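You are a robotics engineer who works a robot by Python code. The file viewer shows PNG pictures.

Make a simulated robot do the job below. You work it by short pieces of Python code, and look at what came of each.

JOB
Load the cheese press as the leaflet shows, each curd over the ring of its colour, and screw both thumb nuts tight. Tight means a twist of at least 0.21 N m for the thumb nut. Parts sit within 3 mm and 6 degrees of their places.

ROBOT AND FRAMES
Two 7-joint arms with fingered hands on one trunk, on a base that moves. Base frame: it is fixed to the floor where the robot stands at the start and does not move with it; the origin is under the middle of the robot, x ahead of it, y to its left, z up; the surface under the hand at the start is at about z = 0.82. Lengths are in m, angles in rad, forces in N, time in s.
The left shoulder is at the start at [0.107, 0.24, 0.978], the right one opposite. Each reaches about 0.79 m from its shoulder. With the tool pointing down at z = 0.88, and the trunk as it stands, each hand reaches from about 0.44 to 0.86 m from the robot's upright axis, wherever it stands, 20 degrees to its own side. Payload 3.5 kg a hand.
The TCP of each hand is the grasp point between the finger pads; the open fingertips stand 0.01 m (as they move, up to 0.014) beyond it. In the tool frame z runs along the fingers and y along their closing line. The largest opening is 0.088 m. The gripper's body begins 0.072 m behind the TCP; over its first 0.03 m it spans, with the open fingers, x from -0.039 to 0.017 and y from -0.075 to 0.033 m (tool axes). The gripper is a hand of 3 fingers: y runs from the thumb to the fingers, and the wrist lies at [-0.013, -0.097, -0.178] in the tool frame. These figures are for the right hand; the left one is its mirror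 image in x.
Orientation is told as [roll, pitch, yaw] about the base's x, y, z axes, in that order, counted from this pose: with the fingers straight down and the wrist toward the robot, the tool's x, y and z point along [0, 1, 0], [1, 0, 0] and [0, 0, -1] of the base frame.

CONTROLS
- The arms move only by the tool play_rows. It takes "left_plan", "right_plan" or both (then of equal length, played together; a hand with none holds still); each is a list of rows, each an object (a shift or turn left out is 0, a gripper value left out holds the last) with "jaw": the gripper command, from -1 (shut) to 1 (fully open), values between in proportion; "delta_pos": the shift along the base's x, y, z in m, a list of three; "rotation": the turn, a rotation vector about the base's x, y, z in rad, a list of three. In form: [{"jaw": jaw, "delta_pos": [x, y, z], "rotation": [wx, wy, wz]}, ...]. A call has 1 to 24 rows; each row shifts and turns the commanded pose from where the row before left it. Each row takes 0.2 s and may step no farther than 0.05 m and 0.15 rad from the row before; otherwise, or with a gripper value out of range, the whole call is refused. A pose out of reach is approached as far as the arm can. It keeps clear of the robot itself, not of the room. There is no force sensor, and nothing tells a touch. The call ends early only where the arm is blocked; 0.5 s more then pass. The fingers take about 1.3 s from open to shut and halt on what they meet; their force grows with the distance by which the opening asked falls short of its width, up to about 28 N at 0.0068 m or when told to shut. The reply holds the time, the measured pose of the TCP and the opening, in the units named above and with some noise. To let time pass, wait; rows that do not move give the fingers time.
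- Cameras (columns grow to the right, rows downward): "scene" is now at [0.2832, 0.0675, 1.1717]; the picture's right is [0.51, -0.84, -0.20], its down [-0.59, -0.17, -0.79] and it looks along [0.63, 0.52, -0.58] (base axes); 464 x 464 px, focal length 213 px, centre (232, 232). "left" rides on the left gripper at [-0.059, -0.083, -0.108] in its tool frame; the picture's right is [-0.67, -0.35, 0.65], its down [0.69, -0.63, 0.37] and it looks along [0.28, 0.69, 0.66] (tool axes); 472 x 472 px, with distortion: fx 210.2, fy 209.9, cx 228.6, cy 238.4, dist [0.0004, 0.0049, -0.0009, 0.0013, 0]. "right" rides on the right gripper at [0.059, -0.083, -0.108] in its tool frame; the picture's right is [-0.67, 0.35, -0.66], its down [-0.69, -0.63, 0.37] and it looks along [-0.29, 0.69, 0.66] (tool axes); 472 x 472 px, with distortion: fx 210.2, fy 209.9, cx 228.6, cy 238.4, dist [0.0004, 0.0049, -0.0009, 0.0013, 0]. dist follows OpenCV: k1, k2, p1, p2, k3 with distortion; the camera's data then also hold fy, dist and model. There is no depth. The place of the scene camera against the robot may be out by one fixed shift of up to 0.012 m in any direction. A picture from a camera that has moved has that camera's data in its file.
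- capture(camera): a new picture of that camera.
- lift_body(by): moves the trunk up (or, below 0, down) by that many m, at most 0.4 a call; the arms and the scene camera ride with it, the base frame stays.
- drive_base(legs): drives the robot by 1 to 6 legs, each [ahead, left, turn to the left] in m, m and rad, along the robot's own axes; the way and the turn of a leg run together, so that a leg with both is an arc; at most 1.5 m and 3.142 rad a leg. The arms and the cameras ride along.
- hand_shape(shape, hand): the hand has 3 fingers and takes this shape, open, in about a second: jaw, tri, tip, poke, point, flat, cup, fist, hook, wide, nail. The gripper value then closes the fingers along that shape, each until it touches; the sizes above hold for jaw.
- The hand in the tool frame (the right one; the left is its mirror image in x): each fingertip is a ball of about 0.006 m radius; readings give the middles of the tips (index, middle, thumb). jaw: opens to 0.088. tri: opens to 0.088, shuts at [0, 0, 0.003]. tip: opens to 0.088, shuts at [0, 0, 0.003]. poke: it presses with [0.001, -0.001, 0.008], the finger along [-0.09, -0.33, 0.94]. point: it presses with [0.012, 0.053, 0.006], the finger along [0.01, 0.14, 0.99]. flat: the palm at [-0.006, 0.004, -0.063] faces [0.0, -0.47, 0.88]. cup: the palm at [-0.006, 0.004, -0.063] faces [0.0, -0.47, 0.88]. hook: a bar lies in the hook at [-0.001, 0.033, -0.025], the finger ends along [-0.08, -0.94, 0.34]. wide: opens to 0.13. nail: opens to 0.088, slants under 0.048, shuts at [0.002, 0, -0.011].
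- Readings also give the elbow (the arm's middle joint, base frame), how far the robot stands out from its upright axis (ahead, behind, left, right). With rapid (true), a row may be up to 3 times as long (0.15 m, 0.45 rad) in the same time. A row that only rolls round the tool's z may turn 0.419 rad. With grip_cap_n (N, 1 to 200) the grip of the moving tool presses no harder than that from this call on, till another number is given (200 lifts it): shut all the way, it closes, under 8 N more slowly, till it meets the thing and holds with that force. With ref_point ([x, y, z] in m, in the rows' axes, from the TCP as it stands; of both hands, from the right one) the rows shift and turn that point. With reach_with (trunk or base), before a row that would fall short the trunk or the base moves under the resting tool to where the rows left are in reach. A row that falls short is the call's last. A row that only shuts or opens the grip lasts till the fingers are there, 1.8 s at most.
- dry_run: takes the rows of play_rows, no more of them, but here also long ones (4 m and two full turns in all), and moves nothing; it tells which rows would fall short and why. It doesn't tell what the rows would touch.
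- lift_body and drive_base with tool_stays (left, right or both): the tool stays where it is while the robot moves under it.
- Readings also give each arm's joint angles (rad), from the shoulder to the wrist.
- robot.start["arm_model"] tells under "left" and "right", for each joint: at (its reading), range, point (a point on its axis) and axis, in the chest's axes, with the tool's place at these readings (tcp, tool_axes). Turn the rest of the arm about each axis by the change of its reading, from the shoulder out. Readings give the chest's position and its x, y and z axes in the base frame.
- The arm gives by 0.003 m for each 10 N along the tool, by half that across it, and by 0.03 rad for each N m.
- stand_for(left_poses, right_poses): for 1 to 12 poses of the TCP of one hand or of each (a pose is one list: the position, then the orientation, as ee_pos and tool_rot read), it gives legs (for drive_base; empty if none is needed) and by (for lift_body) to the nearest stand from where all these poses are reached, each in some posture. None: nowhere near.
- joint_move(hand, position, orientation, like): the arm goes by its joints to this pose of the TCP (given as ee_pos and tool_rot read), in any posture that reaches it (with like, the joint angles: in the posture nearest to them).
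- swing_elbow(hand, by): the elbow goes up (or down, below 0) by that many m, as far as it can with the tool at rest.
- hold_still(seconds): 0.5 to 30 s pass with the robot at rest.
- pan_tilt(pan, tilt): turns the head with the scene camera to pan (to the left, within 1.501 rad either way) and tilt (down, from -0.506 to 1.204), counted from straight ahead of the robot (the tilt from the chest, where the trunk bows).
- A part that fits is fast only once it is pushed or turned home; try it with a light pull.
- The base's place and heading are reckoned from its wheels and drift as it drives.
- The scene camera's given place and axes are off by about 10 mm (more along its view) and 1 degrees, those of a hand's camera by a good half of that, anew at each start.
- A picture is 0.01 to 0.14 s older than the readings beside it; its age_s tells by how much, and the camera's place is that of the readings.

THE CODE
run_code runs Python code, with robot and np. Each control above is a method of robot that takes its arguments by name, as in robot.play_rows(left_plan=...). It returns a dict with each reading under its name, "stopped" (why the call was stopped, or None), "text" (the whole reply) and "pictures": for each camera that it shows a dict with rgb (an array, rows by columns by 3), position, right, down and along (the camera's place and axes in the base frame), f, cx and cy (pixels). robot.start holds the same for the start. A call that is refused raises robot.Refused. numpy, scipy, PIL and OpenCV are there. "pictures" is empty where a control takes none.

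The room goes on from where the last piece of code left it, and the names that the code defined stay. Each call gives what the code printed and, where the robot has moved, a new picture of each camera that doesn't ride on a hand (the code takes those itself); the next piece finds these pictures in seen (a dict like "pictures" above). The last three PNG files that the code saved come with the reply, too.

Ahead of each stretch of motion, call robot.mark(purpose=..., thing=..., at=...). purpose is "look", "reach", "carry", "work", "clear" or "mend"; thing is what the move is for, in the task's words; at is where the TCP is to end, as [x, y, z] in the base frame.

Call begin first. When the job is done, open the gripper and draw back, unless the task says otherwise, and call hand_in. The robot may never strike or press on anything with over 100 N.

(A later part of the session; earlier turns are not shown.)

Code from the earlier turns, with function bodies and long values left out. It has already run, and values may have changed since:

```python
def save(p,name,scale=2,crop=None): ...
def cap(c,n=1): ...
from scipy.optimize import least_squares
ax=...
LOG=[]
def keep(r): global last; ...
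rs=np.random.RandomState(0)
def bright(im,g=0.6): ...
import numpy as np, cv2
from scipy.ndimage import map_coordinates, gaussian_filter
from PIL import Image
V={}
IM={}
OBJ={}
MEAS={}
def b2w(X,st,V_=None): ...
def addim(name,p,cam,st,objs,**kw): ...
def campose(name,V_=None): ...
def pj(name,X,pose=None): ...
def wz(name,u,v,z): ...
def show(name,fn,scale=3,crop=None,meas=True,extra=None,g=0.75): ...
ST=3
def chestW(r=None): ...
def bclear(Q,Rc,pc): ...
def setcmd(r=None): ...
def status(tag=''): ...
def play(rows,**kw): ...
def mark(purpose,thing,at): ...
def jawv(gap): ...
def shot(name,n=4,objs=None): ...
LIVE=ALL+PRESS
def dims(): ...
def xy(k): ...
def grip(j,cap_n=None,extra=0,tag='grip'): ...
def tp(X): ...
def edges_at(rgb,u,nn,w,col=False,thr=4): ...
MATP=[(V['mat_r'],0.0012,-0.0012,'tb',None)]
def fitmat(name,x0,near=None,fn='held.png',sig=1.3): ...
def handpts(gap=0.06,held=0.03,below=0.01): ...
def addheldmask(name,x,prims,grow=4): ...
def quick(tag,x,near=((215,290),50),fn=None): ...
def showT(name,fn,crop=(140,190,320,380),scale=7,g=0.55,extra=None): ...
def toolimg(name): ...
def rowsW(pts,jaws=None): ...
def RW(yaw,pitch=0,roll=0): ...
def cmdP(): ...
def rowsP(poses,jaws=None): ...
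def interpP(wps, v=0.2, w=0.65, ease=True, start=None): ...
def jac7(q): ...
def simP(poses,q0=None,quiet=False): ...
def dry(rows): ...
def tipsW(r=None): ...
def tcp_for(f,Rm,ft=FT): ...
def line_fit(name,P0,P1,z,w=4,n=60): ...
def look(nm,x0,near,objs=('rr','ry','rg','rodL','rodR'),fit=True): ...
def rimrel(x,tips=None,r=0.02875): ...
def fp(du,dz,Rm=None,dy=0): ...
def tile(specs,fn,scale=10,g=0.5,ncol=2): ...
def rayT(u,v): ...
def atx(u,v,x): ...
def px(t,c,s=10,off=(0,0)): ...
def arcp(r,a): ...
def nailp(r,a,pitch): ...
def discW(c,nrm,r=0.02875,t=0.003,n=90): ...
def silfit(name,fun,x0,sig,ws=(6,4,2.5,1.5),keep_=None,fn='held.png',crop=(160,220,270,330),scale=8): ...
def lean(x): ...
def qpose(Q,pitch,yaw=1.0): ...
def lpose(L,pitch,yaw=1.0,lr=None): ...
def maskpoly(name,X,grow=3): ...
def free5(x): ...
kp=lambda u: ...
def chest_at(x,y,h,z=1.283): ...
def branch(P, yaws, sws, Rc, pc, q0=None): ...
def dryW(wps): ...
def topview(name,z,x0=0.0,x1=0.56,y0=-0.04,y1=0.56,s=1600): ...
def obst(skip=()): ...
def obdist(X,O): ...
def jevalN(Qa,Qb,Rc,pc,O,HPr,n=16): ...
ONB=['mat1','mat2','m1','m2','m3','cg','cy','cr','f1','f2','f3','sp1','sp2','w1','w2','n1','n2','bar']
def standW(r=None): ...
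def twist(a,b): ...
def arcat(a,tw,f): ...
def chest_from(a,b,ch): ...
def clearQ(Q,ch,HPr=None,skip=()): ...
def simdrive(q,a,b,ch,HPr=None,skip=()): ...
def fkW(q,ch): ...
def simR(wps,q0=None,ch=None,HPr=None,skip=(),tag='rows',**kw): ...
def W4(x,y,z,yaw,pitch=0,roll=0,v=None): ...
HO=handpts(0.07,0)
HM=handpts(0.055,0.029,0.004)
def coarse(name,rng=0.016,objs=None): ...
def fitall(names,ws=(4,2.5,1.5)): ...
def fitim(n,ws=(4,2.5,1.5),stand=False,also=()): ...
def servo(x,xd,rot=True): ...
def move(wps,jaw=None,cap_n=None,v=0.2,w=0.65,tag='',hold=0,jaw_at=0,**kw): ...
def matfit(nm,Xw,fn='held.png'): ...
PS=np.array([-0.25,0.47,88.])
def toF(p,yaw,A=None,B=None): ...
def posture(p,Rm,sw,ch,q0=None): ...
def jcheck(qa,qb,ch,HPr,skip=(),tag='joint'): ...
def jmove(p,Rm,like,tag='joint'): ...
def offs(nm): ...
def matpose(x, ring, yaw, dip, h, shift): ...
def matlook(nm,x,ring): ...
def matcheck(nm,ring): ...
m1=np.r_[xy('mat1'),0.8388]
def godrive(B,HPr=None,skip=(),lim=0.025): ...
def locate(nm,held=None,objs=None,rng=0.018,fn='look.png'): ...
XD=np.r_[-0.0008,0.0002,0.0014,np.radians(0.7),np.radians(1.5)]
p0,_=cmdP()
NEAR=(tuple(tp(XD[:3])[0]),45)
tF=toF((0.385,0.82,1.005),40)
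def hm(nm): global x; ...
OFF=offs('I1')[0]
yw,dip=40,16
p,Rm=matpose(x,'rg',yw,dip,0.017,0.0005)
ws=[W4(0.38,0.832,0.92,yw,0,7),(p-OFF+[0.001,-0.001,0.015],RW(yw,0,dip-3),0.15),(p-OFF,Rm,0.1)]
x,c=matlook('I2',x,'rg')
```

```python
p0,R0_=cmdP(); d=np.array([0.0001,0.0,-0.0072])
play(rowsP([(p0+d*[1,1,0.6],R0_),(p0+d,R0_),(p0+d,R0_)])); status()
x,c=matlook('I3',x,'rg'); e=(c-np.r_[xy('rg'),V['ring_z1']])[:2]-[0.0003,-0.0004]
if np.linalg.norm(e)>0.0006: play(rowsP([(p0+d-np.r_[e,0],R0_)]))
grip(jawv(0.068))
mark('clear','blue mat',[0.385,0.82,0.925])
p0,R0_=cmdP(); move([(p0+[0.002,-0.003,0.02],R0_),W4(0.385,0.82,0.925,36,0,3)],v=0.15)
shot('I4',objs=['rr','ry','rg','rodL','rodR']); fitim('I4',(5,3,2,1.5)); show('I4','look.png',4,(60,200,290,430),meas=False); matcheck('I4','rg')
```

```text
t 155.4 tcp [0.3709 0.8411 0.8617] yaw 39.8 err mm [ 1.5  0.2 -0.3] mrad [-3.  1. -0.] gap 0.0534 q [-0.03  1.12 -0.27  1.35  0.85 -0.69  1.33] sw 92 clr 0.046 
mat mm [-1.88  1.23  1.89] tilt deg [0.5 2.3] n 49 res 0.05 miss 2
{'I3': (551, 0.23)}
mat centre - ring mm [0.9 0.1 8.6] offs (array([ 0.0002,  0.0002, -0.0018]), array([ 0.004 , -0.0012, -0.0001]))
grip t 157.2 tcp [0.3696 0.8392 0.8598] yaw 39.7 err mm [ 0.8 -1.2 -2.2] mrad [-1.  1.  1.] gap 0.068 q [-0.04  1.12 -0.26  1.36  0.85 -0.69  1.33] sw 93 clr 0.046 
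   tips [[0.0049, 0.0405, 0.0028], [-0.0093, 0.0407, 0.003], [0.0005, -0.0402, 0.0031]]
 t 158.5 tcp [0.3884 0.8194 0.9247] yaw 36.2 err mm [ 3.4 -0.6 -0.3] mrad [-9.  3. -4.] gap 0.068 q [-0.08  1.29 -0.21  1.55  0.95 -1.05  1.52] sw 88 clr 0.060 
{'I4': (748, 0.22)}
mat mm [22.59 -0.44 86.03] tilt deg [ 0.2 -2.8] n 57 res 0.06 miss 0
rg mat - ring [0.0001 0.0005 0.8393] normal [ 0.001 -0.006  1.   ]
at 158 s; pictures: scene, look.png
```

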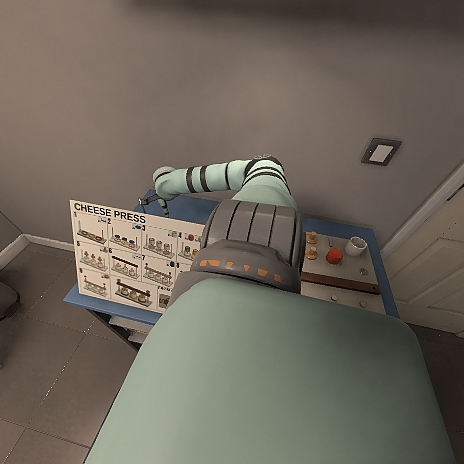

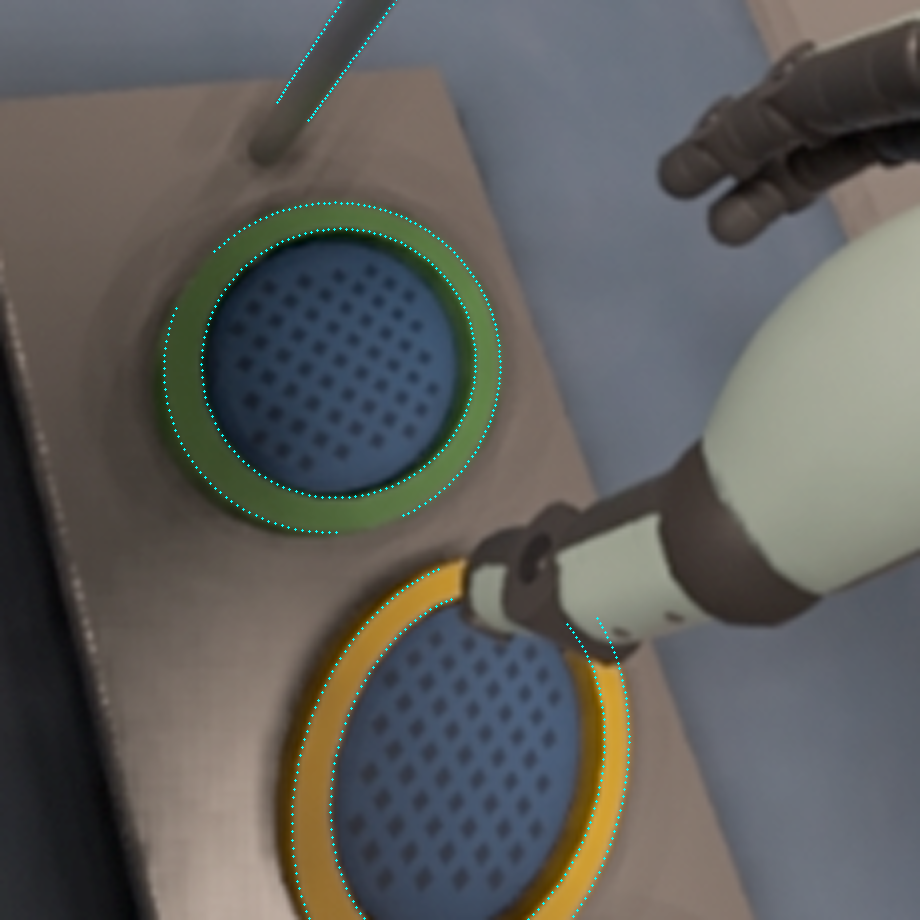

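```python
for k in ['m1','cg','f1','sp1','w1','n1','rr','rodR']: print(k,OBJ[k])
for n in ['G2','G3','I2','I3','I4']: MEAS.pop(n,None)
fitall(['F1','F2','H1','H2','G1','G4','I1'],ws=(2.5,1.5)); dims()
print({k:xy(k) for k in LIVE}); setcmd()
S1=standW(); HT=handpts(0.055,0.029,0.036)
for F in [(-0.42,0.50,33),(-0.40,0.47,38),(-0.38,0.48,35)]:
    F=np.array(F,float); print('F',F)
    q1=simR([W4(0.40,0.79,1.005,32)],HPr=HO); ch=simdrive(q1,S1,F,chestW(),HO)
    for k,yw in [('m2',-25),('m1',-20)]:
        q2=simR([W4(*xy(k),0.90,yw),W4(*xy(k),0.864,yw)],q1,ch,HO,[k])
```

```text
m1 [{'x': 'm1_x', 'y': 'm1_y', 'r': 'mould_r', 'z0': 'zb', 'z1': 'mould_z1', 'ri': 'mould_ri', 'edges': 'tsi'}]
cg [{'x': 'cg_x', 'y': 'cg_y', 'r': 'curd_r', 'z0': 'curd_z0', 'z1': 'curd_z1', 'ri': None, 'edges': 'tsb'}]
f1 [{'x': 'f1_x', 'y': 'f1_y', 'r': 'fol_r', 'z0': 'fd_z1', 'z1': 'fol_z1', 'ri': None, 'edges': 'ts'}, {'x': 'f1_x', 'y': 'f1_y', 'r': 'fd_r', 'z0': 'fd_z0', 'z1': 'fd_z1', 'ri': None, 'edges': 'tb'}]
sp1 [{'x': 'sp1_x', 'y': 'sp1_y', 'r': 'sp_r', 'z0': 'sp_z0', 'z1': 'sp_z1', 'ri': None, 'edges': 'tsb'}]
w1 [{'x': 'w1_x', 'y': 'w1_y', 'r': 'wa_r', 'z0': 'zb', 'z1': 'wa_z1', 'ri': None, 'edges': 'tf'}]
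n1 [{'x': 'n1_x', 'y': 'n1_y', 'r': 'nut_r', 'z0': 'nut_z0', 'z1': 'nut_z1', 'ri': None, 'edges': 'tb'}]
rr [{'x': 'rr_x', 'y': 'rr_y', 'r': 'ring_r', 'z0': 'base_z', 'z1': 'ring_z1', 'ri': 'ring_ri', 'edges': 'tfi'}]
rodR [{'x': 'rodR_x', 'y': 'rodR_y', 'r': 'rod_r', 'z0': 'base_z', 'z1': 'rod_z1', 'ri': None, 'edges': 's'}]
{'F1': (840, 0.12), 'F2': (997, 0.22), 'H1': (576, 0.16), 'H2': (675, 0.22), 'G1': (900, 0.21), 'G4': (1063, 0.22), 'I1': (654, 0.17)}
{'zb': 0.8256, 'zt': 0.8191, 'mat_z1': 0.8402, 'mould_z1': 0.8769, 'curd_z1': 0.8664, 'fol_z1': 0.8682, 'sp_z1': 0.8481, 'wa_z1': 0.8306, 'nut_z1': 0.8423, 'bar_z1': 0.8411, 'ring_z1': 0.848, 'rod_z1': 0.9758, 'mat_r': 0.0288, 'mat_z0': 0.8376, 'mould_r': 0.029, 'mould_ri': 0.0251, 'curd_r': 0.0243, 'fol_r': 0.0098, 'fd_r': 0.0241, 'fd_z1': 0.8373, 'fd_z0': 0.8299, 'sp_r': 0.0099, 'sp_ri': 0.004, 'wa_r': 0.0147, 'wa_z0': 0.829, 'nut_r': 0.0137, 'nut_z0': 0.8333, 'nut_ri': 0.0035, 'hole_r': 0.0045, 'bar_z0': 0.828, 'ring_r': 0.0362, 'ring_ri': 0.0296, 'base_z': 0.8384, 'rod_r': 0.0039, 'curd_z0': 0.8312, 'sp_z0': 0.829, 'md_z1': 0.8241, 'md_z0': 0.8195}
{'m1': array([0.1313, 0.2104]), 'm2': array([0.1038, 0.0932]), 'm3': array([0.4353, 0.0866]), 'cg': array([0.1796, 0.475 ]), 'cy': array([0.2134, 0.3902]), 'cr': array([0.3719, 0.1705]), 'f1': array([0.4637, 0.4592]), 'f2': array([0.3742, 0.25  ]), 'f3': array([0.4518, 0.2459]), 'sp1': array([0.3657, 0.3771]), 'sp2': array([0.1727, 0.0458]), 'w1': array([0.3727, 0.47  ]), 'w2': array([0.3412, 0.0627]), 'n1': array([0.2866, 0.4744]), 'n2': array([0.2934, 0.3913]), 'rr': array([0.3748, 0.6711]), 'ry': array([0.3728, 0.7562]), 'rg': array([0.3706, 0.8415]), 'rodR': array([0.3765, 0.6156]), 'rodL': array([0.3692, 0.8967])}
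F [-0.42  0.5  33.  ]
rows leaf 0.055 obj 0.062 (end 0.095) margin 0.81 j4 sw 87>78 [-0.27  1.54 -0.03  1.71  1.17 -1.17  1.65]
drive [-0.059  0.178 -0.949] leaf 0.068 obj 0.022 corner -0.021 end tcp [0.219 0.167 1.005]
rows leaf 0.273 obj 0.027 (end 0.027) margin 0.41 j1 sw 77>74 [-0.64  1.22  0.    1.74  0.63 -0.91  1.75]
rows leaf 0.229 obj 0.072 (end 0.072) margin 0.60 j4 sw 78>85 [-0.29  1.2  -0.25  1.83  0.66 -1.2   1.88]
F [-0.4   0.47 38.  ]
rows leaf 0.055 obj 0.062 (end 0.095) margin 0.81 j4 sw 87>78 [-0.27  1.54 -0.03  1.71  1.17 -1.17  1.65]
drive [-0.069  0.147 -0.862] leaf 0.068 obj 0.023 corner -0.019 end tcp [0.266 0.194 1.005]
rows leaf 0.249 obj 0.027 (end 0.027) margin 0.25 j1 sw 76>76 [-0.81  1.09  0.13  1.87  0.56 -1.    1.82]
rows leaf 0.229 obj 0.072 (end 0.072) margin 0.47 j4 sw 77>82 [-0.45  1.21 -0.2   1.96  0.62 -1.28  2.06]
F [-0.38  0.48 35.  ]
rows leaf 0.055 obj 0.062 (end 0.095) margin 0.81 j4 sw 87>78 [-0.27  1.54 -0.03  1.71  1.17 -1.17  1.65]
drive [-0.054  0.132 -0.914] leaf 0.068 obj 0.025 corner -0.013 end tcp [0.27  0.17  1.005]
rows leaf 0.268 obj 0.027 (end 0.027) margin 0.25 j1 sw 76>73 [-0.8   1.15  0.08  1.9   0.52 -0.99  1.87]
rows leaf 0.229 obj 0.072 (end 0.072) margin 0.44 j4 sw 77>83 [-0.43  1.2  -0.23  1.99  0.6  -1.3   2.04]
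at 158 s; pictures: none, as the robot has not moved
```

```python
_gd=godrive
def godrive(B,HPr=None,skip=(),lim=0.025): _gd(B,HPr,skip,lim); setcmd()
mark('reach','white mould',np.r_[xy('m2'),0.864])
move([W4(0.40,0.79,1.005,32)],v=0.2,jaw=jawv(0.076),cap_n=10)
FB=np.array([-0.42,0.50,33.]); godrive(FB,HO); locate('J1')
```

```text
t 159.8 tcp [0.3982 0.789  1.0047] yaw 31.7 err mm [-1.8 -1.  -0.3] mrad [ 9. -3.  5.] gap 0.0758 q [-0.27  1.56 -0.05  1.7   1.18 -1.16  1.65] sw 77 clr 0.068 
drive [-0.059  0.178 -0.949] [0.068 0.021]
robot [-0.4252  0.4997] 36.8 
drove t 162.7 tcp [0.2339 0.2045 1.0037] yaw -19.0 err mm [-0.8 -5.2 -1.3] mrad [11. -3.  6.] gap 0.0758 q [-0.27  1.55 -0.06  1.7   1.18 -1.16  1.65] sw 77 clr 0.235 
coarse -3.0 -10.5 4.23
{'J1': (643, 0.14)}
stand [-0.4238  0.4978 35.9253] offs [-0.0001  0.0008 -0.0006]
at 163 s; pictures: scene, look.png
```

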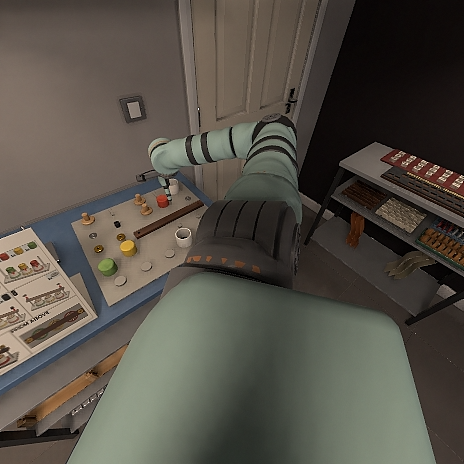

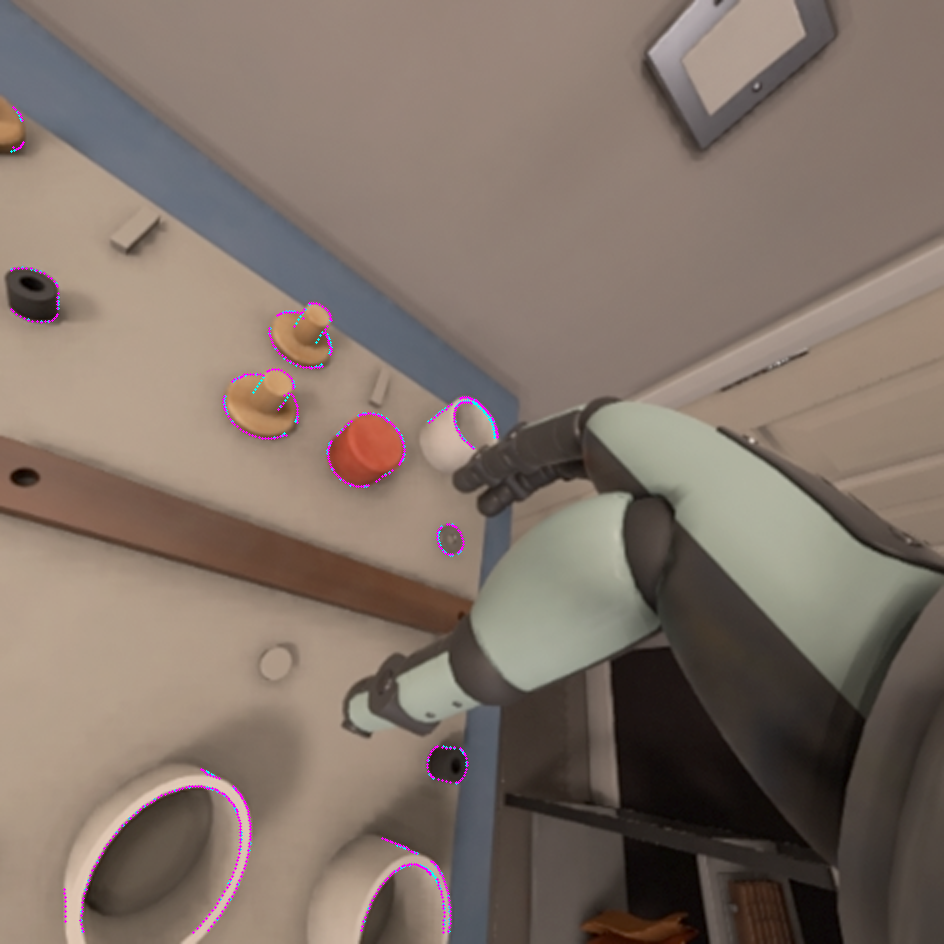

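```python
def over(k,z,yaw,cx=-0.0008,cy=0.0003,pitch=0,roll=0):
    Rm=RW(yaw,pitch,roll); c=xy(k) if isinstance(k,str) else np.array(k); return np.r_[c-(Rm@[cx,cy,0])[:2],z]-OFF,Rm
OFF=offs('J1')[0]; yw=-25; p,Rm=over('m2',0.864,yw,pitch=-0.6,roll=-1.0)
ws=[(p+[0.008,0.006,0.06],Rm),(p+[0,0,0.028],Rm,0.16),(p,Rm,0.1)]
simR(ws,HPr=handpts(0.076,0),skip=['m2']); move(ws,v=0.22)
shot('J2'); fitim('J2',(6,4,2.5,1.5)); pt,Rt=toolimg('J2'); print((np.r_[xy('m2'),V['mould_z1']]-pt)@Rt); show('J2','look.png',2)
```

```text
rows leaf 0.254 obj 0.025 (end 0.025) margin 0.30 j1 sw 75>72 [-0.7   1.22  0.03  1.75  0.6  -0.93  1.81]
 t 165.4 tcp [0.1002 0.0951 0.8656] yaw -25.0 err mm [-3.8  1.8  1. ] mrad [-1.  4. -0.] gap 0.0764 q [-0.72  1.2   0.05  1.76  0.59 -0.92  1.8 ] sw 73 clr 0.341 
{'J2': (567, 0.21)}
[-0.0014  0.0026 -0.0112]
at 165 s; pictures: scene, look.png
```

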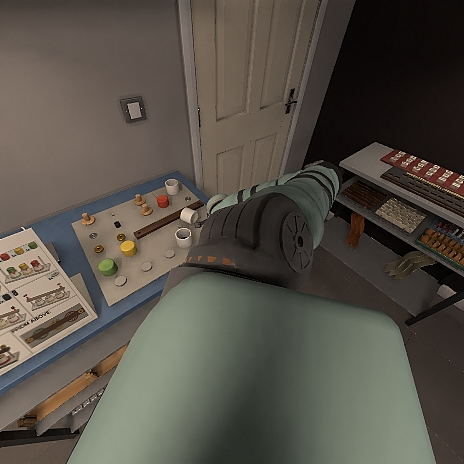

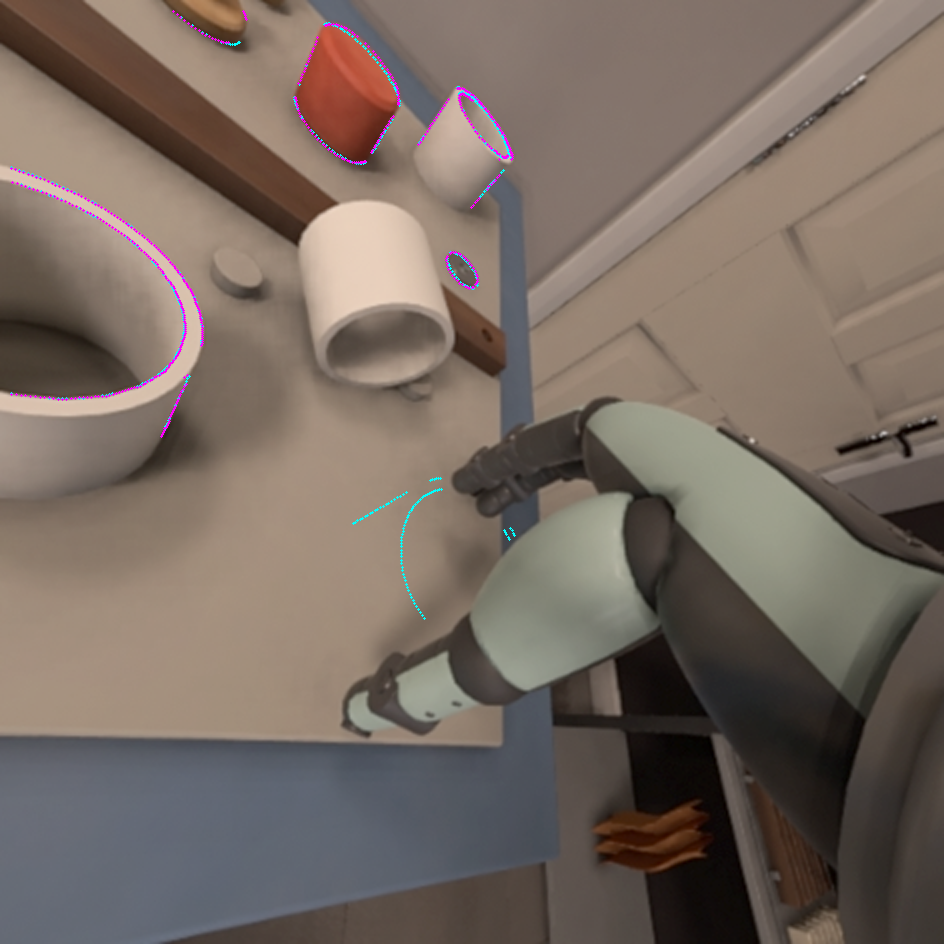

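```python
print(last['text'][:700])
q0,part,q1_,_,_,p0b,R0b=LOG[-1]; p_=p0b.copy()
print(b2w(p_,ST))
for a in part: p_=p_+a['delta_pos']; print(b2w(p_,ST),np.round(a['rotation'],3))
print(q0,q1_)
s=cap('scene',4); addim('S7',s,'scene',ST,[k for k in LIVE if k not in('m2',)]); save(s,'scene.png',7,(130,160,250,280))
shot('J3',n=6); save(IM['J3']['p'],'look.png',6,(110,70,290,290))
```

```text
time_s: 165.4
left_ee_pos: [-0.2751, 0.8494, 1.2077]
left_tool_rot: [0.001, 0.001, 0.963]
left_finger_gap: 0.0875
left_shape: jaw
left_fingertips: [[-0.0054, 0.0496, 0.0019], [0.008, 0.0504, 0.0035], [0.0002, -0.0502, 0.001]]
left_joint angles: [-0.473, 1.574, 0.787, 2.124, 1.909, -1.461, 0.885]
left_elbow: [-0.5673, 0.6175, 1.313]
right_ee_pos: [0.5054, 0.1049, 0.8656]
right_tool_rot: [-0.013, -0.011, -0.1]
right_finger_gap: 0.0764
right_shape: jaw
right_fingertips: [[0.0043, 0.0432, 0.003], [-0.0093, 0.0444, 0.0029], [0.0001, -0.0444, 0.003]]
right_joint angles: [-0.716, 1.196, 0.047, 1.759, 0.588, -0.923, 1.796]
right_elbow: [0.2441, -0.061, 1.2153]
right joints allow a turn about the too
[0.2306 0.1927 1.0037]
[0.2168 0.1818 0.9945] [-0.002 -0.002 -0.011]
[0.1891 0.16   0.976 ] [-0.004 -0.005 -0.021]
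[0.1615 0.1383 0.9576] [-0.004 -0.005 -0.021]
[0.1338 0.1165 0.9392] [-0.004 -0.005 -0.021]
[0.1105 0.0982 0.9188] [-0.003 -0.004 -0.017]
[0.104  0.0933 0.8917] [0. 0. 0.]
[0.104  0.0933 0.8736] [0. 0. 0.]
[0.104  0.0933 0.8646] [0. 0. 0.]
[-0.267, 1.553, -0.056, 1.702, 1.182, -1.164, 1.649] [-0.716, 1.196, 0.047, 1.759, 0.588, -0.923, 1.796]
at 165 s; pictures: scene.png, look.png
```

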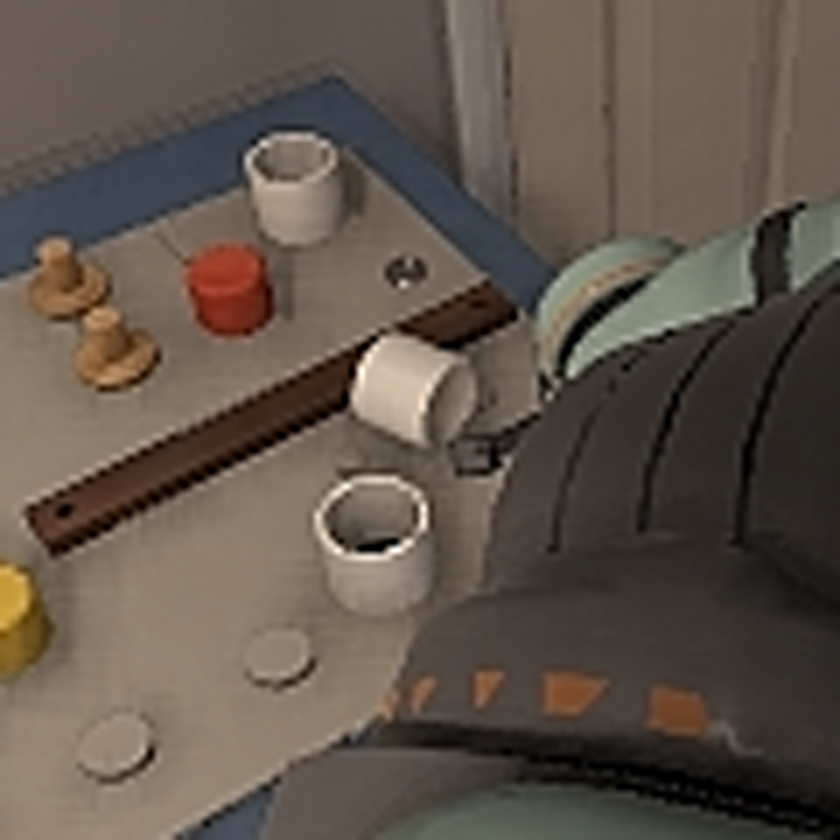

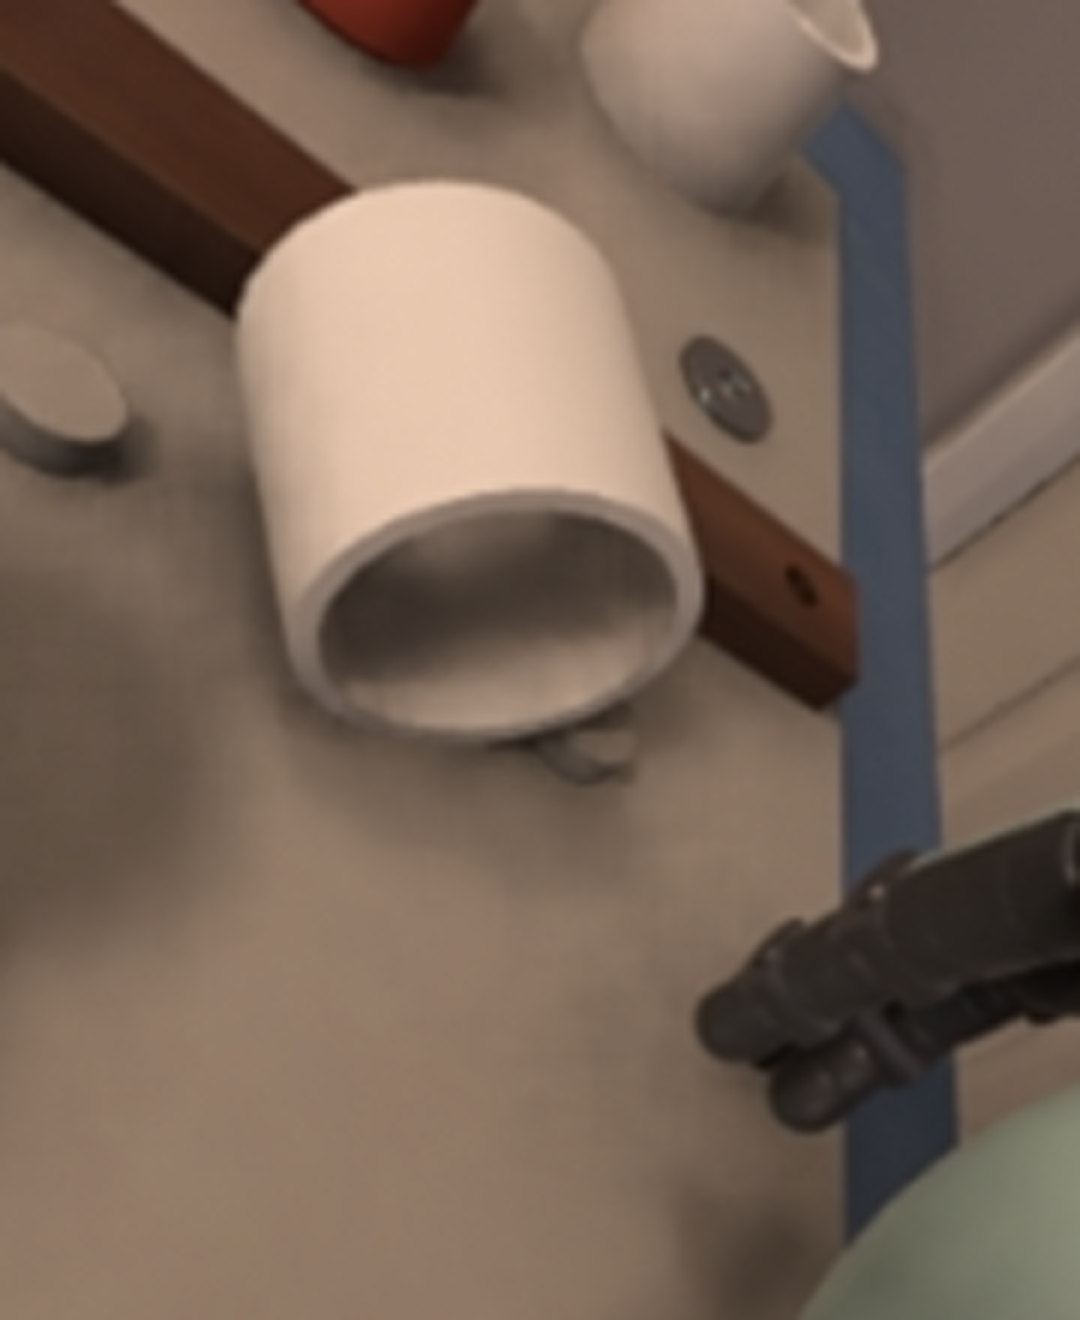

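```python
lib14='''
def tubepts(c,a,r,L,ri=None,o=None,n=72,ends=True):
    a=np.array(a)/np.linalg.norm(a); e1=o-c; e1=e1-a*(e1@a); hd=np.linalg.norm(e1); e1/=hd; e2=np.cross(a,e1); al=np.arccos(min(1,r/hd)); s=np.sign((o-c)@a); P=[];T=[];K=[]
    def circ(k,rr,h,a0,a1,m):
        an=a0+(np.arange(m)+.5)/m*(a1-a0); P.append(c+a*h+rr*(np.outer(np.cos(an),e1)+np.outer(np.sin(an),e2))); T.append(-np.outer(np.sin(an),e1)+np.outer(np.cos(an),e2)); K.extend([k]*m)
    circ('t',r,s*L/2,al+.1,2*np.pi-al-.1,n//2); circ('b',r,-s*L/2,-al+.1,al-.1,n//2)
    if ri: circ('i',ri,s*L/2,0,2*np.pi,n)
    for an in (al,-al):
        t=np.linspace(-.38,.38,n//4); P.append(c+np.outer(t*L,a)+r*(np.cos(an)*e1+np.sin(an)*e2)); T.append(np.tile(a,(len(t),1))); K.extend(['s']*len(t))
    return np.vstack(P),np.vstack(T),np.array(K)
def genfit(names,fun,x0,sig,ws=(8,5,3,2,1.5),col=False,keep_=None,fn='held.png',scale=5,thr=4,pad=25,fixn=True):
    x=np.array(x0,float); x0=x.copy(); sig=np.array(sig,float)
    for w in ws:
        D=[]
        for nm in names:
            pose=campose(nm); P,T,K=fun(x,pose[0]); u=pj(nm,P,pose); du=pj(nm,P+1e-4*T,pose)-u; nn=np.c_[du[:,1],-du[:,0]]; nn/=np.linalg.norm(nn,axis=1)[:,None]+1e-12
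            rgb=IM[nm]['p']['rgb']; m,ok=edges_at(rgb,u,nn,w*(0.5 if IM[nm]['cam']=='scene' else 1),col,thr); ui=np.clip(u.round().astype(int),0,rgb.shape[0]-1); ok&=(u.min(1)>4)&(u.max(1)<rgb.shape[0]-5)
            if IM[nm].get('mask') is not None: ok&=~IM[nm]['mask'][ui[:,1],ui[:,0]]
            if keep_ is not None: ok&=keep_(u,K,P)
            D.append((nm,pose,m,nn,ok))
        c=max(.35,w/4)
        def res(x): return np.concatenate([((pj(nm,fun(x,pose[0])[0],pose)-m)*nn).sum(1)[ok] for nm,pose,m,nn,ok in D])
        sg=0.15*np.sqrt(max(len(res(x)),12)/3)
        s=least_squares(lambda x:np.r_[(lambda r:np.sign(r)*c*np.sqrt(np.log1p((r/c)**2))/sg)(res(x)),(x-x0)/sig],x,x_scale=sig); x=s.x
    sd=np.sqrt(np.diag(np.linalg.inv(s.jac.T@s.jac))); print('fit',x.round(4),'sd',sd.round(4),'n',len(res(x)),'res',np.median(np.abs(res(x))).round(2))
    if fn:
        nm,pose,m,nn,ok=D[0]; u=pj(nm,fun(x,pose[0])[0],pose); crop=np.clip(np.r_[u.min(0)-pad,u.max(0)+pad].astype(int),0,471); scale=min(10,int(1000/max(crop[2]-crop[0],crop[3]-crop[1])))
        im=cv2.resize(bright(IM[nm]['p']['rgb'][crop[1]:crop[3],crop[0]:crop[2]],0.75),None,fx=scale,fy=scale,interpolation=cv2.INTER_CUBIC); f_=lambda u: tuple(int(a) for a in np.round((np.array(u)-crop[:2]+.5)*scale-.5))
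        for a in u: cv2.circle(im,f_(a),2,(0,255,255),-1)
        for a in m[ok]: cv2.circle(im,f_(a),1,(255,0,255),-1)
        Image.fromarray(im).save(fn)
    return x
def axis_of(az,el): return np.array([np.cos(az)*np.cos(el),np.sin(az)*np.cos(el),np.sin(el)])
'''
open('lib14.py','w').write(lib14); exec(lib14)
LIVE.remove('m2'); ONB.remove('m2')
for n in ['J2','J3']: IM[n]['objs']=[k for k in IM[n]['objs'] if k!='m2']
MEAS.pop('J2',None); fitim('J3',(5,3,2,1.5))
e=wz('J3',110+497/6,70+612/6,0.858); f=wz('J3',110+432/6,70+300/6,0.858); print(e,f)
a=f-e; x0=np.r_[e+0.024*a/np.linalg.norm(a),np.arctan2(a[1],a[0]),0,0.049]
xt=genfit(['J3'],lambda x,o:tubepts(x[:3],axis_of(x[3],x[4]),0.029,x[5],0.0251,o),x0,[.01,.01,.003,.3,.1,.002]); print(np.degrees(xt[3:5]))
print('post',wz('J3',110+590/6,70+745/6,0.835))
```

```text
{'J3': (570, 0.21)}
[0.1954 0.1244 0.858 ] [0.2487 0.1438 0.858 ]
fit [ 0.2162  0.1321  0.8571  0.3408 -0.0502  0.0485] sd [0.0009 0.0002 0.0006 0.0096 0.0097 0.0008] n 166 res 0.27
[19.5251 -2.8752]
post [0.2061 0.0922 0.835 ]
at 165 s; pictures: held.png
```

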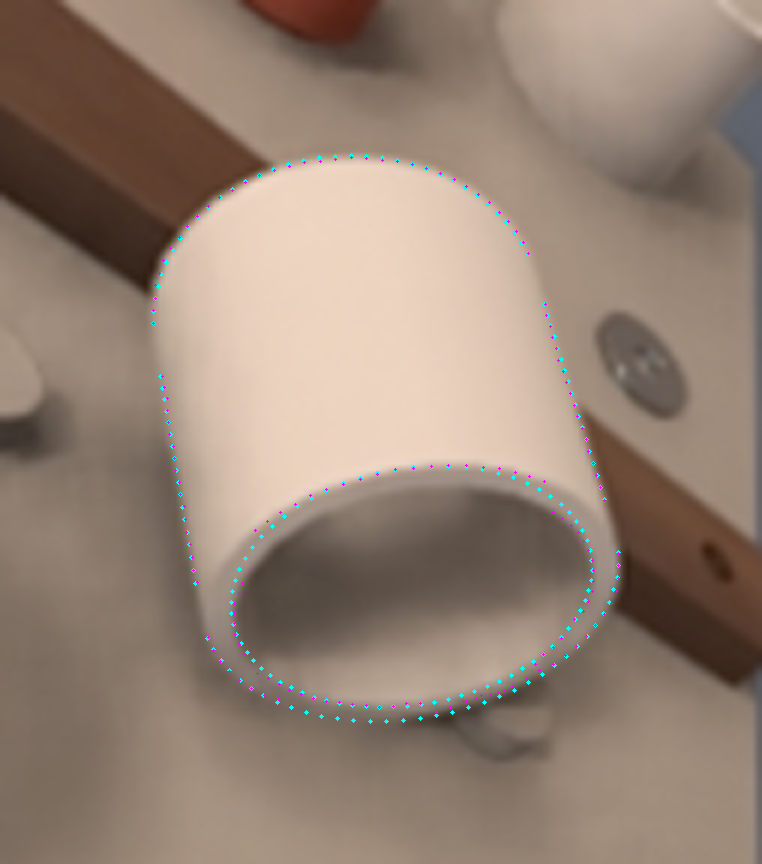

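```python
for n in ['J3','F2','F1','F3']: IM[n].setdefault('r',None)
def crop(n,c,s,g=0.8): return cv2.resize(bright(IM[n]['p']['rgb'][c[1]:c[3],c[0]:c[2]],g),None,fx=s,fy=s,interpolation=cv2.INTER_LANCZOS4)
Image.fromarray(crop('J3',(0,70,240,260),7)).save('t1.png')
Image.fromarray(crop('F2',(0,140,180,340),6)).save('t2.png')
Image.fromarray(crop('F1',(110,355,210,455),10)).save('t3.png')
```

```text
at 165 s; pictures: t1.png, t2.png, t3.png
```

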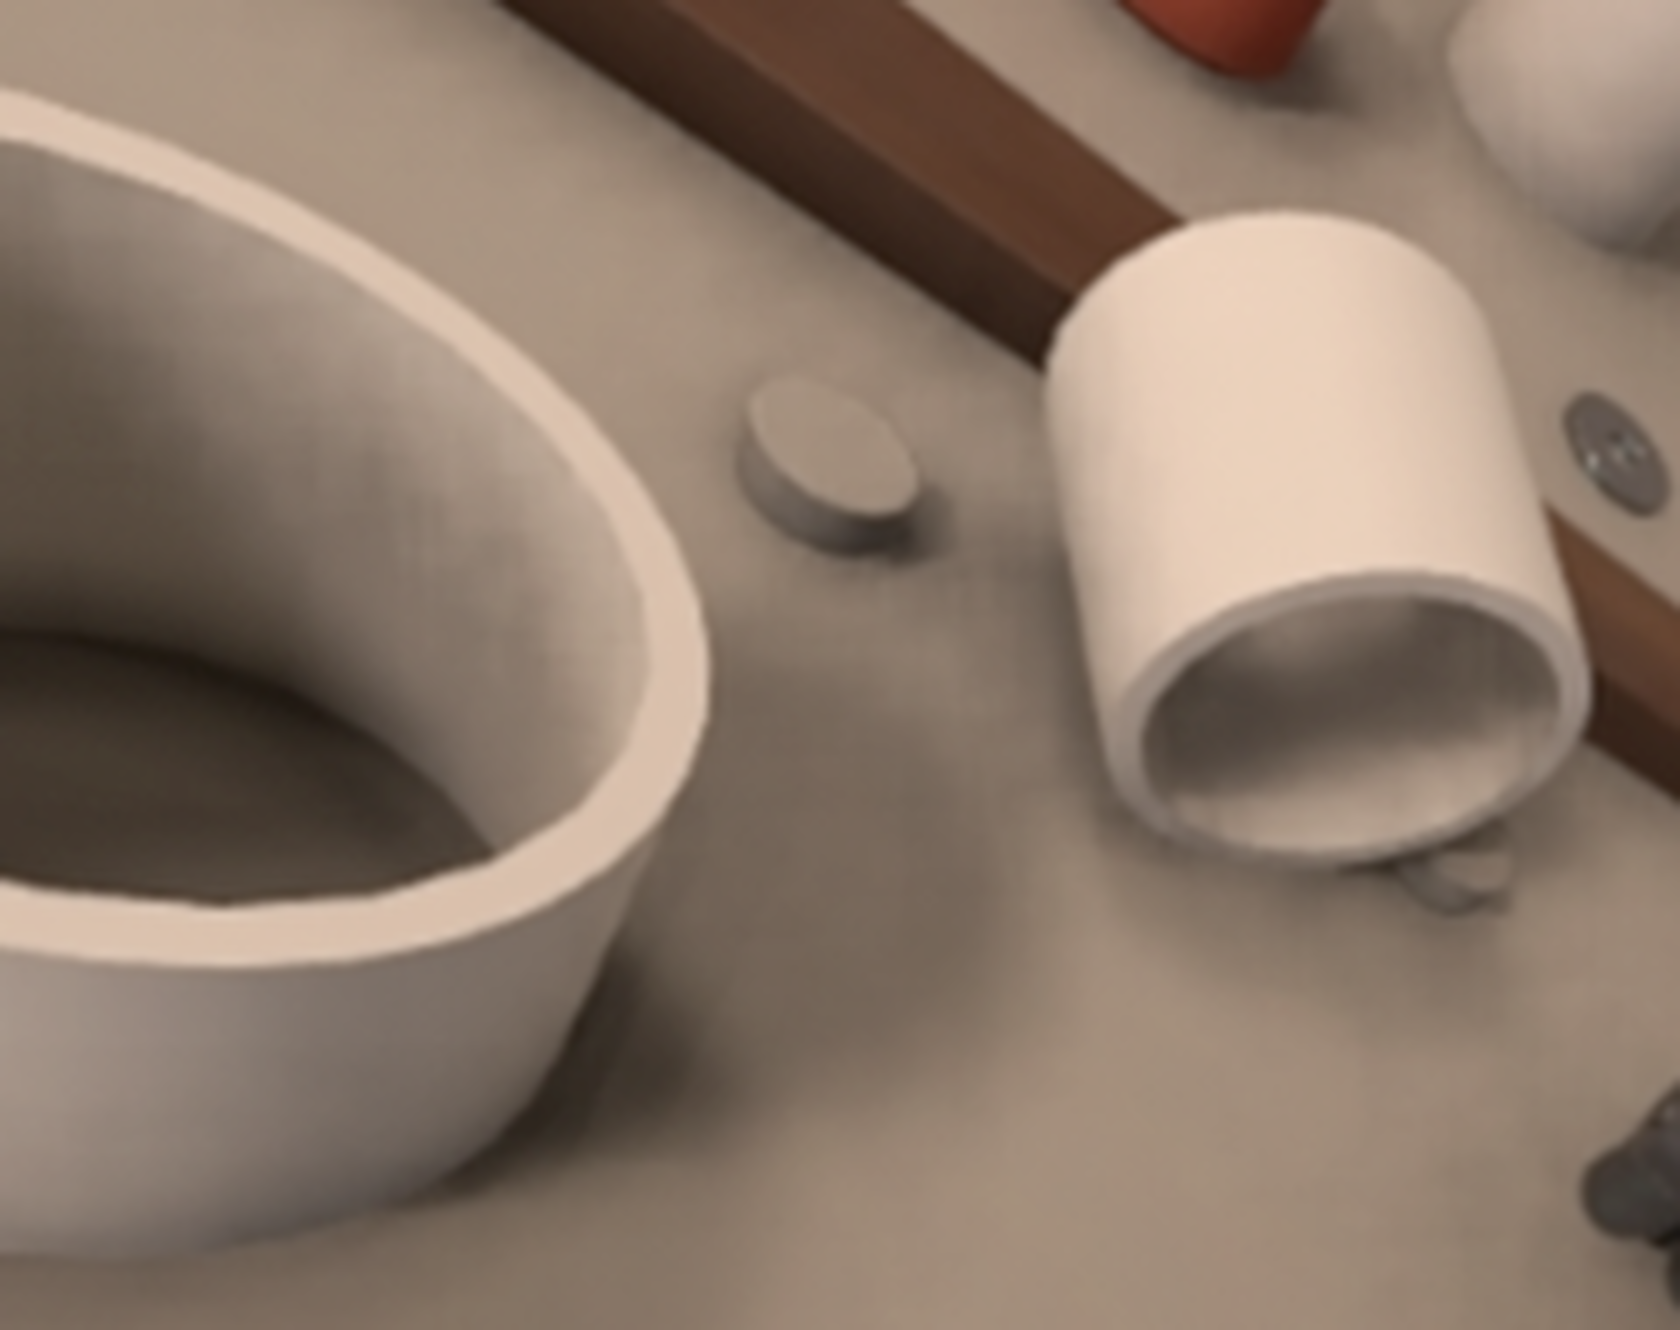

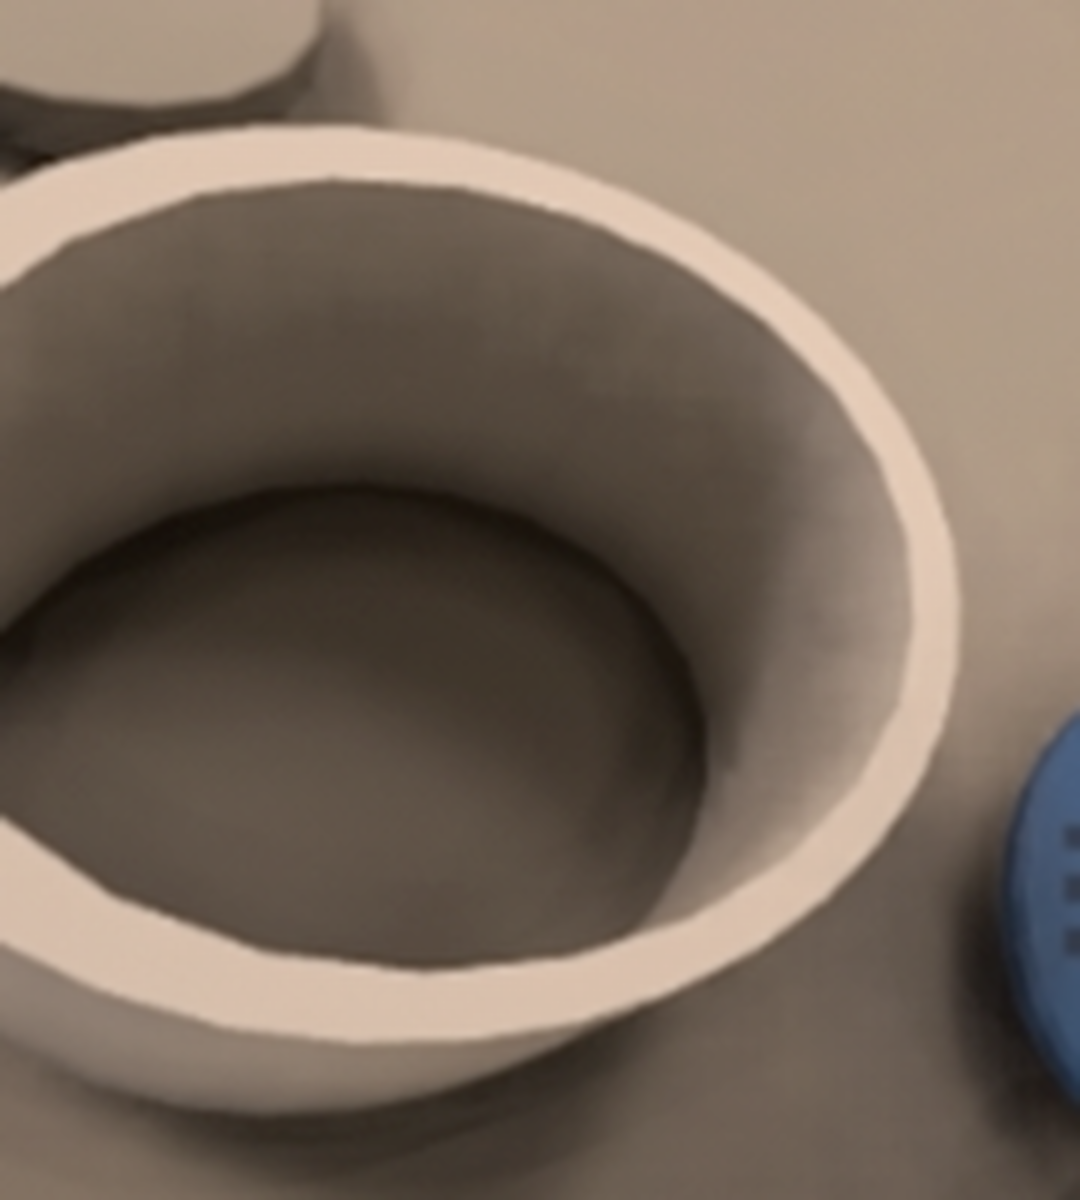

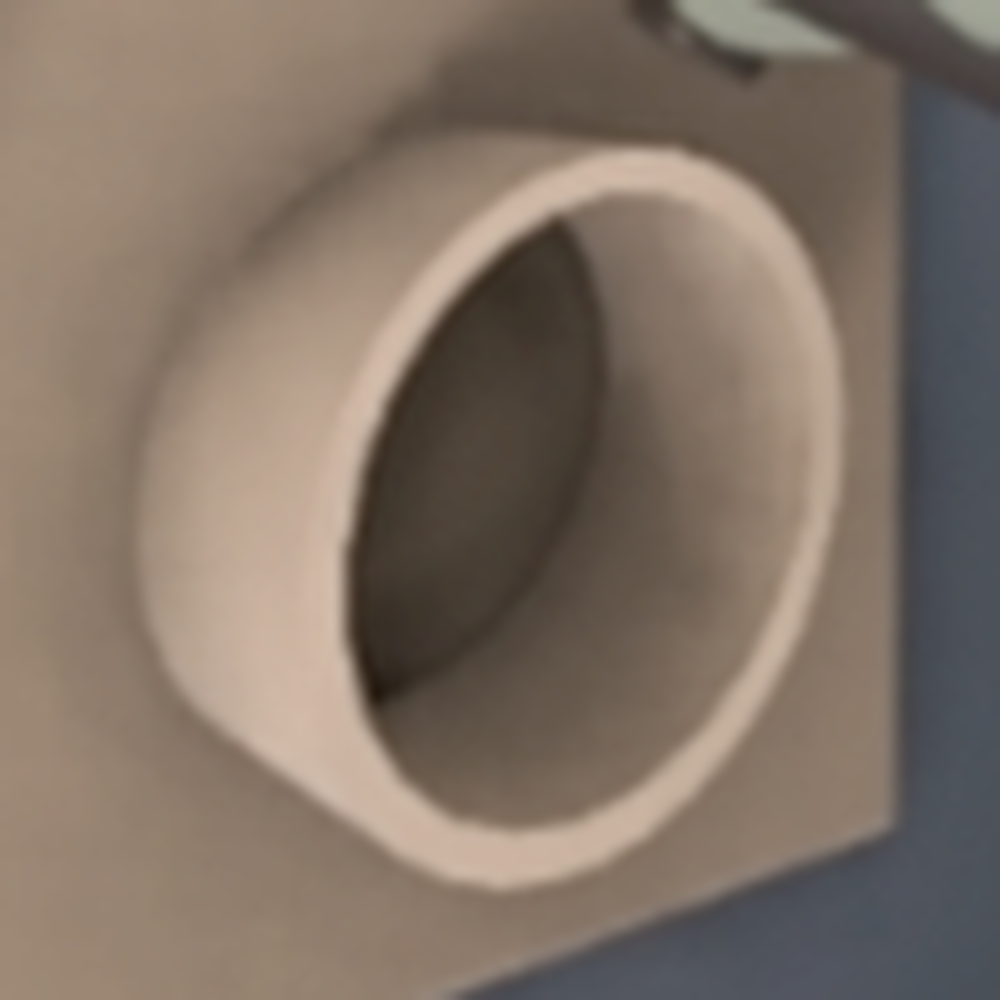

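```python
import matplotlib; matplotlib.use('Agg'); import matplotlib.pyplot as plt
shot('J4',n=16); fitim('J4',(3,2,1.5))
def radprof(nm,c,a,e1,angs,rs,h=0):
    e2=np.cross(a,e1); X=c+a*h+rs[None,:,None]*(np.cos(angs)[:,None,None]*e1+np.sin(angs)[:,None,None]*e2); u=pj(nm,X.reshape(-1,3)); g=IM[nm]['p']['rgb'].astype(float).mean(2)
    return map_coordinates(g,[u[:,1],u[:,0]],order=3).reshape(len(angs),-1)
a=axis_of(xt[3],xt[4]); ce=xt[:3]-a*xt[5]/2; e1=np.array([0,0,1.]); e1=e1-a*(e1@a); e1/=np.linalg.norm(e1); rs=np.linspace(0.019,0.036,120)
fig,ax=plt.subplots(2,2,figsize=(14,10))
for d in range(0,360,30): ax[0,0].plot(rs*1e3,radprof('J4',ce,a,e1,np.radians(np.linspace(d-8,d+8,17)),rs).mean(0),label=str(d))
ax[0,0].legend(); ax[0,0].axvline(29); ax[0,0].axvline(25.1)
ax[0,1].imshow(radprof('J4',ce,a,e1,np.radians(np.arange(-180,180,1.)),rs),aspect='auto',extent=[19,36,180,-180],cmap='gray')
cm=np.r_[xy('m2'),V['mould_z1']]; ax[1,0].imshow(radprof('F1',cm,np.array([0,0,1.]),np.array([1.,0,0]),np.radians(np.arange(-180,180,1.)),rs),aspect='auto',extent=[19,36,180,-180],cmap='gray')
ax[1,1].imshow(crop('J4',(148,140,238,205),10,1.0))
plt.tight_layout(); plt.savefig('t1.png',dpi=100); plt.close()
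# bottom edges of the standing mould: inner wall and outer wall
def circfit(nm,c,r,a0,a1,z0):
    def fun(x,o):
        an=np.arctan2(o[1]-c[1],o[0]-c[0])+np.linspace(a0,a1,60); return np.c_[c[0]+r*np.cos(an),c[1]+r*np.sin(an),0*an+x[0]],np.c_[-np.sin(an),np.cos(an),0*an],np.array(['b']*60)
    IM[nm]['mask_']=IM[nm]['mask']; return genfit([nm],fun,[z0],[.005],ws=(4,2.5,1.5),fn=None,thr=1.5)
print('inner F2'); circfit('F2',xy('m1'),0.0251,np.pi-0.9,np.pi+0.9,0.829)
print('outer F2'); circfit('F2',xy('m1'),0.029,-0.5,0.5,0.829)
print('outer J4'); circfit('J4',xy('m1'),0.029,-0.9,0.9,0.829)
print('inner J4'); circfit('J4',xy('m1'),0.0251,np.pi-0.6,np.pi+0.6,0.829)
print('outer F1 m2'); circfit('F1',xy('m2'),0.029,-1.0,1.0,0.829)
print('inner F1 m2'); circfit('F1',xy('m2'),0.0251,np.pi-0.6,np.pi+0.6,0.829)
```

```text
Traceback (most recent call last):
  File "code141", line 1, in <module>
    import matplotlib; matplotlib.use('Agg'); import matplotlib.pyplot as plt
    ^^^^^^^^^^^^^^^^^
ModuleNotFoundError: No module named 'matplotlib'
at 165 s; pictures: none, as the robot has not moved
```

```python
shot('J4',n=16); fitim('J4',(3,2,1.5))
def radprof(nm,c,a,e1,angs,rs,h=0):
    e2=np.cross(a,e1); X=c+a*h+rs[None,:,None]*(np.cos(angs)[:,None,None]*e1+np.sin(angs)[:,None,None]*e2); u=pj(nm,X.reshape(-1,3)); g=IM[nm]['p']['rgb'].astype(float).mean(2)
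    return map_coordinates(g,[u[:,1],u[:,0]],order=3).reshape(len(angs),-1)
a=axis_of(xt[3],xt[4]); ce=xt[:3]-a*xt[5]/2; e1=np.array([0,0,1.]); e1=e1-a*(e1@a); e1/=np.linalg.norm(e1); rs=np.linspace(0.019,0.036,340); an=np.radians(np.arange(-180,180,.5))
A=radprof('J4',ce,a,e1,an,rs); B=radprof('F1',np.r_[xy('m2'),V['mould_z1']],np.array([0,0,1.]),np.array([1.,0,0]),an,rs)
im=np.clip((np.hstack([A,B])-50)*1.6,0,255).astype(np.uint8); im=np.stack([im]*3,-1)
for o in (0,340):
    for r_ in (0.0251,0.029): im[::8,o+int((r_-0.019)/0.017*340)]=(0,255,255)
Image.fromarray(np.hstack([im,cv2.resize(crop('J4',(148,140,238,205),10,1.0),(996,720))])).save('t1.png')
def circfit(nm,c,r,a0,a1,z0):
    def fun(x,o):
        an=np.arctan2(o[1]-c[1],o[0]-c[0])+np.linspace(a0,a1,60); return np.c_[c[0]+r*np.cos(an),c[1]+r*np.sin(an),0*an+x[0]],np.c_[-np.sin(an),np.cos(an),0*an],np.array(['b']*60)
    return genfit([nm],fun,[z0],[.005],ws=(4,2.5,1.5),fn=None,thr=1.5)
print('inner F2'); circfit('F2',xy('m1'),0.0251,np.pi-0.9,np.pi+0.9,0.829)
print('outer F2'); circfit('F2',xy('m1'),0.029,-0.5,0.5,0.829)
print('outer J4'); circfit('J4',xy('m1'),0.029,-0.9,0.9,0.829)
print('inner J4'); circfit('J4',xy('m1'),0.0251,np.pi-0.6,np.pi+0.6,0.829)
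print('outer F1 m2'); circfit('F1',xy('m2'),0.029,-1.0,1.0,0.829)
print('inner F1 m2'); circfit('F1',xy('m2'),0.0251,np.pi-0.6,np.pi+0.6,0.829)
```

```text
{'J4': (569, 0.21)}
inner F2
fit [0.8297] sd [0.0001] n 60 res 0.12
outer F2
fit [0.8332] sd [0.0006] n 50 res 0.17
outer J4
fit [0.8301] sd [0.0002] n 34 res 0.27
inner J4
fit [0.8299] sd [0.0001] n 40 res 0.15
outer F1 m2
fit [0.8294] sd [0.0004] n 53 res 0.22
inner F1 m2
fit [0.8296] sd [0.0002] n 60 res 0.06
at 165 s; pictures: t1.png
```

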